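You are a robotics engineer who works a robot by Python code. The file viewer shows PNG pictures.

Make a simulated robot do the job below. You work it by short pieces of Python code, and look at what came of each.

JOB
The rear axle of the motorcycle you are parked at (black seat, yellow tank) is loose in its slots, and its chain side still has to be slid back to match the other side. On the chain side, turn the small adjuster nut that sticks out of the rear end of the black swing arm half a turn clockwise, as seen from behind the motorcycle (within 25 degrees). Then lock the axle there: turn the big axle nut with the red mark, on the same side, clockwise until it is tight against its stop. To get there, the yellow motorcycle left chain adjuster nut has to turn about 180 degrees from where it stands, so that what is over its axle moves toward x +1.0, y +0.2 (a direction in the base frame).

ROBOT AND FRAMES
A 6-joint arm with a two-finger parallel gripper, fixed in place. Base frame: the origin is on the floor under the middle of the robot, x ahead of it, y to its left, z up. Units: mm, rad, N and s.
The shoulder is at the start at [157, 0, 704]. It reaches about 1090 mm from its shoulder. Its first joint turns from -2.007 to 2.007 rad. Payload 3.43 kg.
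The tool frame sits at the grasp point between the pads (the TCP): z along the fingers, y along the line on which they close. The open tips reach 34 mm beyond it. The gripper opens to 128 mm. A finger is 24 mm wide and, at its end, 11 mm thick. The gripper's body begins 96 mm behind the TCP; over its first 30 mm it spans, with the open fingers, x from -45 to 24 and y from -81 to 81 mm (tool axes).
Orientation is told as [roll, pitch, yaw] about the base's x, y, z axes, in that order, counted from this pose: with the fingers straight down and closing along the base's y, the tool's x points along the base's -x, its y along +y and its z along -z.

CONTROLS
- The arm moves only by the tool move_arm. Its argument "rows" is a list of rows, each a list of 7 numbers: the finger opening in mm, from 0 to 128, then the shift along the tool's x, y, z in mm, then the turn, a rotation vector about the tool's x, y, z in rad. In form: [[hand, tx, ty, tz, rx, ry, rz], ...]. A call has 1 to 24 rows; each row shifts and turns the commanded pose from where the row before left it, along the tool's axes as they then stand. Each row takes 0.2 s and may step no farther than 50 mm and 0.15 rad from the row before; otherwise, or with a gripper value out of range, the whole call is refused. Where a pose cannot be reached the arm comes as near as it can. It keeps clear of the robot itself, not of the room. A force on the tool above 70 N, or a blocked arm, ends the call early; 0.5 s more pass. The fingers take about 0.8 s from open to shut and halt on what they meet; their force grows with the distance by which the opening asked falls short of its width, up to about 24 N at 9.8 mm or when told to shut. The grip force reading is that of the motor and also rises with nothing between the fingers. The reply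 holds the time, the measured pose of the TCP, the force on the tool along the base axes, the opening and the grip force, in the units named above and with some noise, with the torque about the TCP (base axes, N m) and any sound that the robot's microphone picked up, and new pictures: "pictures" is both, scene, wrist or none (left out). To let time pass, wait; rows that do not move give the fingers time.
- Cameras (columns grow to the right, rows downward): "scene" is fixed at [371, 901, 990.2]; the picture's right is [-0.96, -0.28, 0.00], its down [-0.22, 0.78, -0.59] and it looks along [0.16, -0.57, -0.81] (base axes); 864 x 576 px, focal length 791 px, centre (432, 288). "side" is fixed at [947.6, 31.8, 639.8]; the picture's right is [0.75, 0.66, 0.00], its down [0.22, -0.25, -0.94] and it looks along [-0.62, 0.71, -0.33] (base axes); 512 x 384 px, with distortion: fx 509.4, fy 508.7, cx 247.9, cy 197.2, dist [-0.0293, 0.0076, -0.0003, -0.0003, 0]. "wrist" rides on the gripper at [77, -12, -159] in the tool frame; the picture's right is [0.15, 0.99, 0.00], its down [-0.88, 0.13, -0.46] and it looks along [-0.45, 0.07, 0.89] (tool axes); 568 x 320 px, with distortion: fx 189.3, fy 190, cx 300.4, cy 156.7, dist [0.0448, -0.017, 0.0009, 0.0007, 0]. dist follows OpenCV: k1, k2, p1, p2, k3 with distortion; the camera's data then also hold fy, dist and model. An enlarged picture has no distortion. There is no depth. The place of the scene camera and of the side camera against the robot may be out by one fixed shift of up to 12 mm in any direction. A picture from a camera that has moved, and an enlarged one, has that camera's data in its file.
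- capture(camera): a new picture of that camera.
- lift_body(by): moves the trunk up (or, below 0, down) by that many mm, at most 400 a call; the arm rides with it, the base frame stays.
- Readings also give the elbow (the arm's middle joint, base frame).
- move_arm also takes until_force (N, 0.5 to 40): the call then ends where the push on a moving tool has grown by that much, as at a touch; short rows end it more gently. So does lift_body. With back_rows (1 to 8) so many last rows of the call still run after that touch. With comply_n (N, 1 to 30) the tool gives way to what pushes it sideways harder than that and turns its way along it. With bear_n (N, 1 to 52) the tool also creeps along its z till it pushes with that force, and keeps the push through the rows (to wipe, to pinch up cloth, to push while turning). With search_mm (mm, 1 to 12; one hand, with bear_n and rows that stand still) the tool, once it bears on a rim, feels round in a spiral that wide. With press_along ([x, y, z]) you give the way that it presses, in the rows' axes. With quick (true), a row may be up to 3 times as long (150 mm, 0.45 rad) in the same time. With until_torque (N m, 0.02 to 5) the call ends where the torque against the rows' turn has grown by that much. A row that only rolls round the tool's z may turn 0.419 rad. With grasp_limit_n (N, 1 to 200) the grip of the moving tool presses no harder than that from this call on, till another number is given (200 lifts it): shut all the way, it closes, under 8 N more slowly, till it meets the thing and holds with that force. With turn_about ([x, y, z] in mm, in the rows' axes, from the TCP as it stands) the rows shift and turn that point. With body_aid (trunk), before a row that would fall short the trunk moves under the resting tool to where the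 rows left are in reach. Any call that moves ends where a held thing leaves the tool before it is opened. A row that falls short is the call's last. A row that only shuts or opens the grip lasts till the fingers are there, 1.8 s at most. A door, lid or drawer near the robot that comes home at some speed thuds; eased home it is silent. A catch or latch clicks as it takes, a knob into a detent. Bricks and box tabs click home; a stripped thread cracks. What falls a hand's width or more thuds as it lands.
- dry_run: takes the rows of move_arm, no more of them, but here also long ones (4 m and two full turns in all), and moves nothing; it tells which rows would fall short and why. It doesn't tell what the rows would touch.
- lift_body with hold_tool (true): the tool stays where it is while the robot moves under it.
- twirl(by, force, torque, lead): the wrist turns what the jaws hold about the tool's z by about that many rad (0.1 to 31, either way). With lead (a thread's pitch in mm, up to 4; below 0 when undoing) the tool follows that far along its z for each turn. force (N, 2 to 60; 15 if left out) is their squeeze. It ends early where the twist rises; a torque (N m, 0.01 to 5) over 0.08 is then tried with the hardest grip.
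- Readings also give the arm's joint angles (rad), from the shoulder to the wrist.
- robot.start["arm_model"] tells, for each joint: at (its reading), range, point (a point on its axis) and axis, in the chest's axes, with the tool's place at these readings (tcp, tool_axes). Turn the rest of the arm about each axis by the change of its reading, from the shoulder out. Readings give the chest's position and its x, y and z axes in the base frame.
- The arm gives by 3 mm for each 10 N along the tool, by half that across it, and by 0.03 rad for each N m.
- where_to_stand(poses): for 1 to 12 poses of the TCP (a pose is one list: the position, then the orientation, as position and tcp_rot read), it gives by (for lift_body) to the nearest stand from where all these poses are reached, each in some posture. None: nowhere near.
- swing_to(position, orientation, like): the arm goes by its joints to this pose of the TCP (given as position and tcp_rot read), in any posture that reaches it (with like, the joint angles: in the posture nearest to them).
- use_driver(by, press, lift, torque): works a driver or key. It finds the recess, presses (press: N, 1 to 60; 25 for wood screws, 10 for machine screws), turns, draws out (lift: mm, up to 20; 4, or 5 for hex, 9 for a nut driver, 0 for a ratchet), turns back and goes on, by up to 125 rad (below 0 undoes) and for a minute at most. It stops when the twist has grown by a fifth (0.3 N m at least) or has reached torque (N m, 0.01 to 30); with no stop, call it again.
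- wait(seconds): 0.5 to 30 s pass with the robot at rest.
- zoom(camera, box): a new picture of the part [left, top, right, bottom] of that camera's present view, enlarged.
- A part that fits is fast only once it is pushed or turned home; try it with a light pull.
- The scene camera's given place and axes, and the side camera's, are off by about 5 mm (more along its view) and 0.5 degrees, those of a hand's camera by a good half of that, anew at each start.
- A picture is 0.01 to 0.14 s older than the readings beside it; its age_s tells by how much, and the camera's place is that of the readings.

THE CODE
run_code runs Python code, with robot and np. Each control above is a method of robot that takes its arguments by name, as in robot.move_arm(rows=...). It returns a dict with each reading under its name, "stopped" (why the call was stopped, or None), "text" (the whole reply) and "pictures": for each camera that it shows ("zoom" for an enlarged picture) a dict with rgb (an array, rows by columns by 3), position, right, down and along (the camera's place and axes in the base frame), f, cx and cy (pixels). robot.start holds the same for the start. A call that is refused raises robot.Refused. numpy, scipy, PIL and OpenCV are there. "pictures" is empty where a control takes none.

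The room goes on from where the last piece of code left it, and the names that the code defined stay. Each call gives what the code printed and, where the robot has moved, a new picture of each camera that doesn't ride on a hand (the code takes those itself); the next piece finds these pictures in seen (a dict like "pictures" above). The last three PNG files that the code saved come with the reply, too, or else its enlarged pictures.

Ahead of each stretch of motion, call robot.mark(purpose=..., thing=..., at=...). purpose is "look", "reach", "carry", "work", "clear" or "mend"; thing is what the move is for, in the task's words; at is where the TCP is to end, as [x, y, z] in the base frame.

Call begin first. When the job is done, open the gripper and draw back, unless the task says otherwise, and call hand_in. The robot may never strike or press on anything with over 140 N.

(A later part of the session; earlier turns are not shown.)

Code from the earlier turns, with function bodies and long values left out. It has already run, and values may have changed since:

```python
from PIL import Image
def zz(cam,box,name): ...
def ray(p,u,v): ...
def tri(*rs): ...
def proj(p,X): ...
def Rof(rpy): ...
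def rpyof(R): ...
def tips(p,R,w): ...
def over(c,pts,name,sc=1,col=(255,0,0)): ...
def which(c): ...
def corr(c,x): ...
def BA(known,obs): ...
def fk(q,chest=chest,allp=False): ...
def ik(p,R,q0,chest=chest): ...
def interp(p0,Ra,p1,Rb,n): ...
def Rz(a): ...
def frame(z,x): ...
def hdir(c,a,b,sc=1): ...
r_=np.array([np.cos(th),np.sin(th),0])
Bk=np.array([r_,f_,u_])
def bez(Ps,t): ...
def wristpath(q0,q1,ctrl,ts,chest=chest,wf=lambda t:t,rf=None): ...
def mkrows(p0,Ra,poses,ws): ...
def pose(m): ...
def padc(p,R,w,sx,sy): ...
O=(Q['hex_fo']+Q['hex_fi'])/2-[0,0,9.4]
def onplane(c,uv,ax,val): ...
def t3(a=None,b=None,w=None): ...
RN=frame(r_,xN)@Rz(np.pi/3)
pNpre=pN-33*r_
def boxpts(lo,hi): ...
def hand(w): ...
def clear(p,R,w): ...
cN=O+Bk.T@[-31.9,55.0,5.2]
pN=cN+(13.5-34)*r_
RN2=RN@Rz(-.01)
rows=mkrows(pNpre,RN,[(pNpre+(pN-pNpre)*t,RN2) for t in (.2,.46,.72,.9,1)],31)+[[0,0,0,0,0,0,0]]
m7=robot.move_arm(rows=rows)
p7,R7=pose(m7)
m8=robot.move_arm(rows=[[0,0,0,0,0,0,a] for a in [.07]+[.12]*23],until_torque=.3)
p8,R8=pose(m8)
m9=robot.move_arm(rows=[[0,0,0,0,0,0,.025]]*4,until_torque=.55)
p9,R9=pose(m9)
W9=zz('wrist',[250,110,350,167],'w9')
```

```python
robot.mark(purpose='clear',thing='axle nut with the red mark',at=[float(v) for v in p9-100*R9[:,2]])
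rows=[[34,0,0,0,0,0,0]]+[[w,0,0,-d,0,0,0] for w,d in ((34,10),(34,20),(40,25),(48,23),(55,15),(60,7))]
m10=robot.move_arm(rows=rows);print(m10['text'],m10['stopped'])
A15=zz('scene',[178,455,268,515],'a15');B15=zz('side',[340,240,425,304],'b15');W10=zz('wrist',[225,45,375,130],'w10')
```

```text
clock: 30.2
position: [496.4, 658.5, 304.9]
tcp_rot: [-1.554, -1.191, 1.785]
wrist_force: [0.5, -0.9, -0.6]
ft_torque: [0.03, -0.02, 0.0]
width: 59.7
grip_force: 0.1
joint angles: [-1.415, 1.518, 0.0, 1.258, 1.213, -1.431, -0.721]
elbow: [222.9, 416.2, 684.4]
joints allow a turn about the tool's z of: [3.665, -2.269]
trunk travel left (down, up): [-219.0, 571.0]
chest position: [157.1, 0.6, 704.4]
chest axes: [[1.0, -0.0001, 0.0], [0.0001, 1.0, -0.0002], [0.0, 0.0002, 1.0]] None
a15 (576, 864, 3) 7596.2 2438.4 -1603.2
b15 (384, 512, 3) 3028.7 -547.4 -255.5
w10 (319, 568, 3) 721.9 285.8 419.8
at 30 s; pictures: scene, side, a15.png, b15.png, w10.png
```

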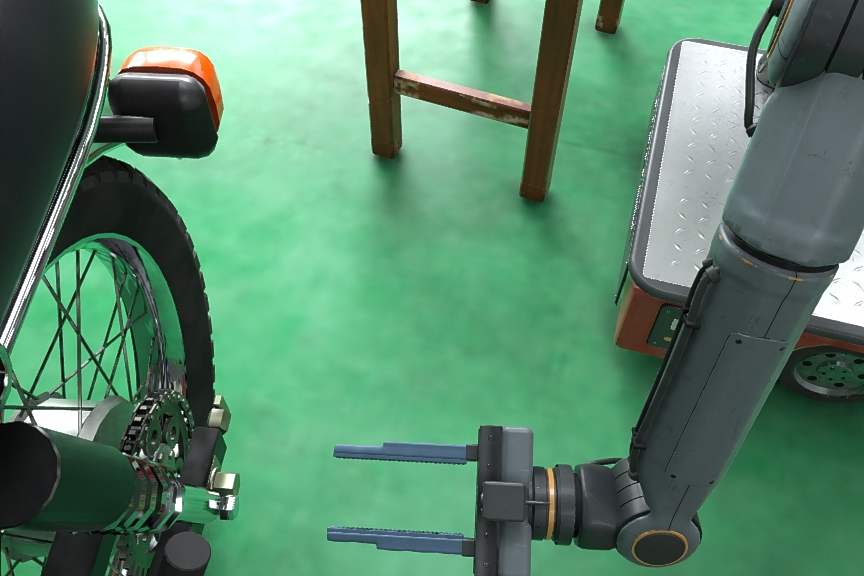

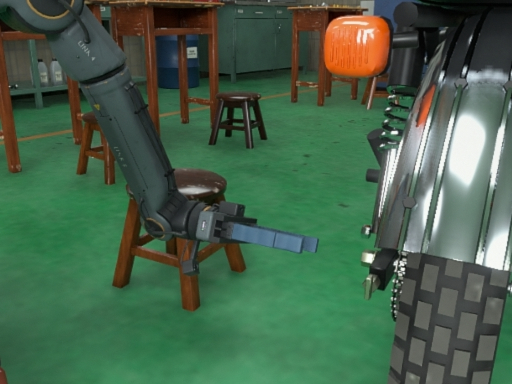

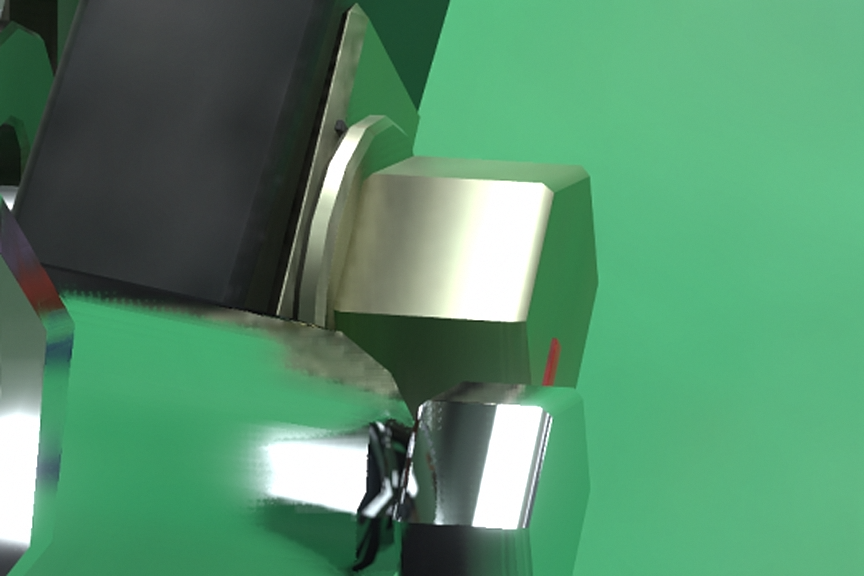

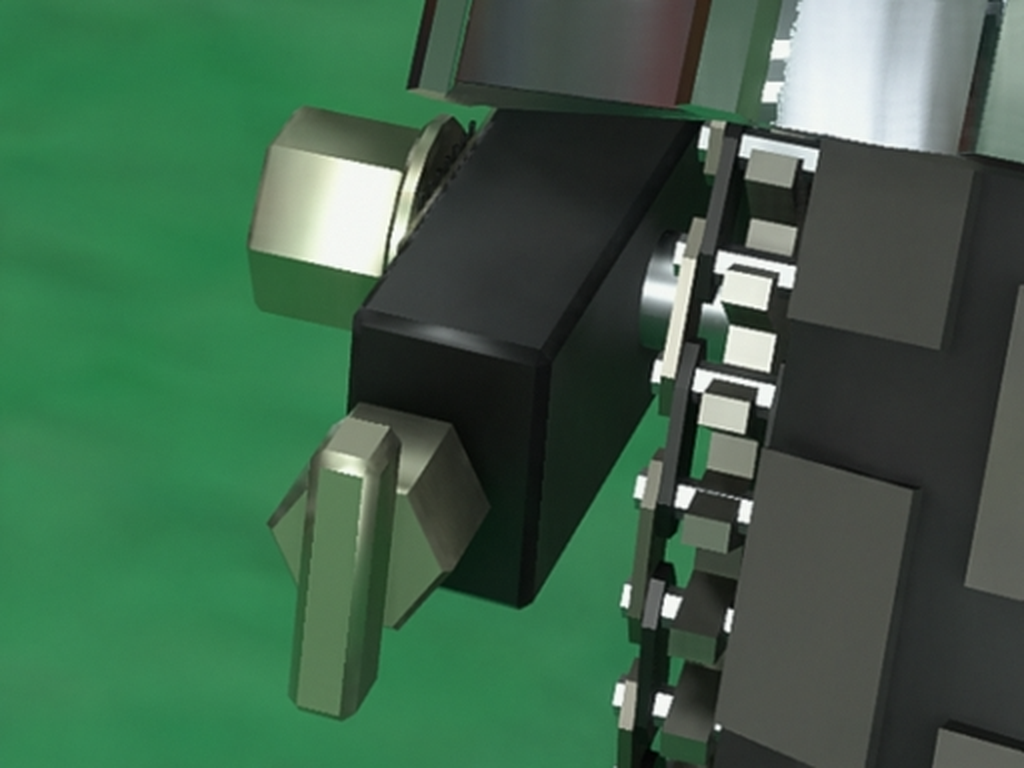

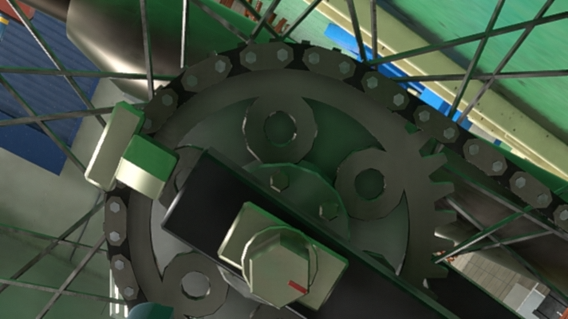

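Request:
hand_in()

```text
Handed in.
```

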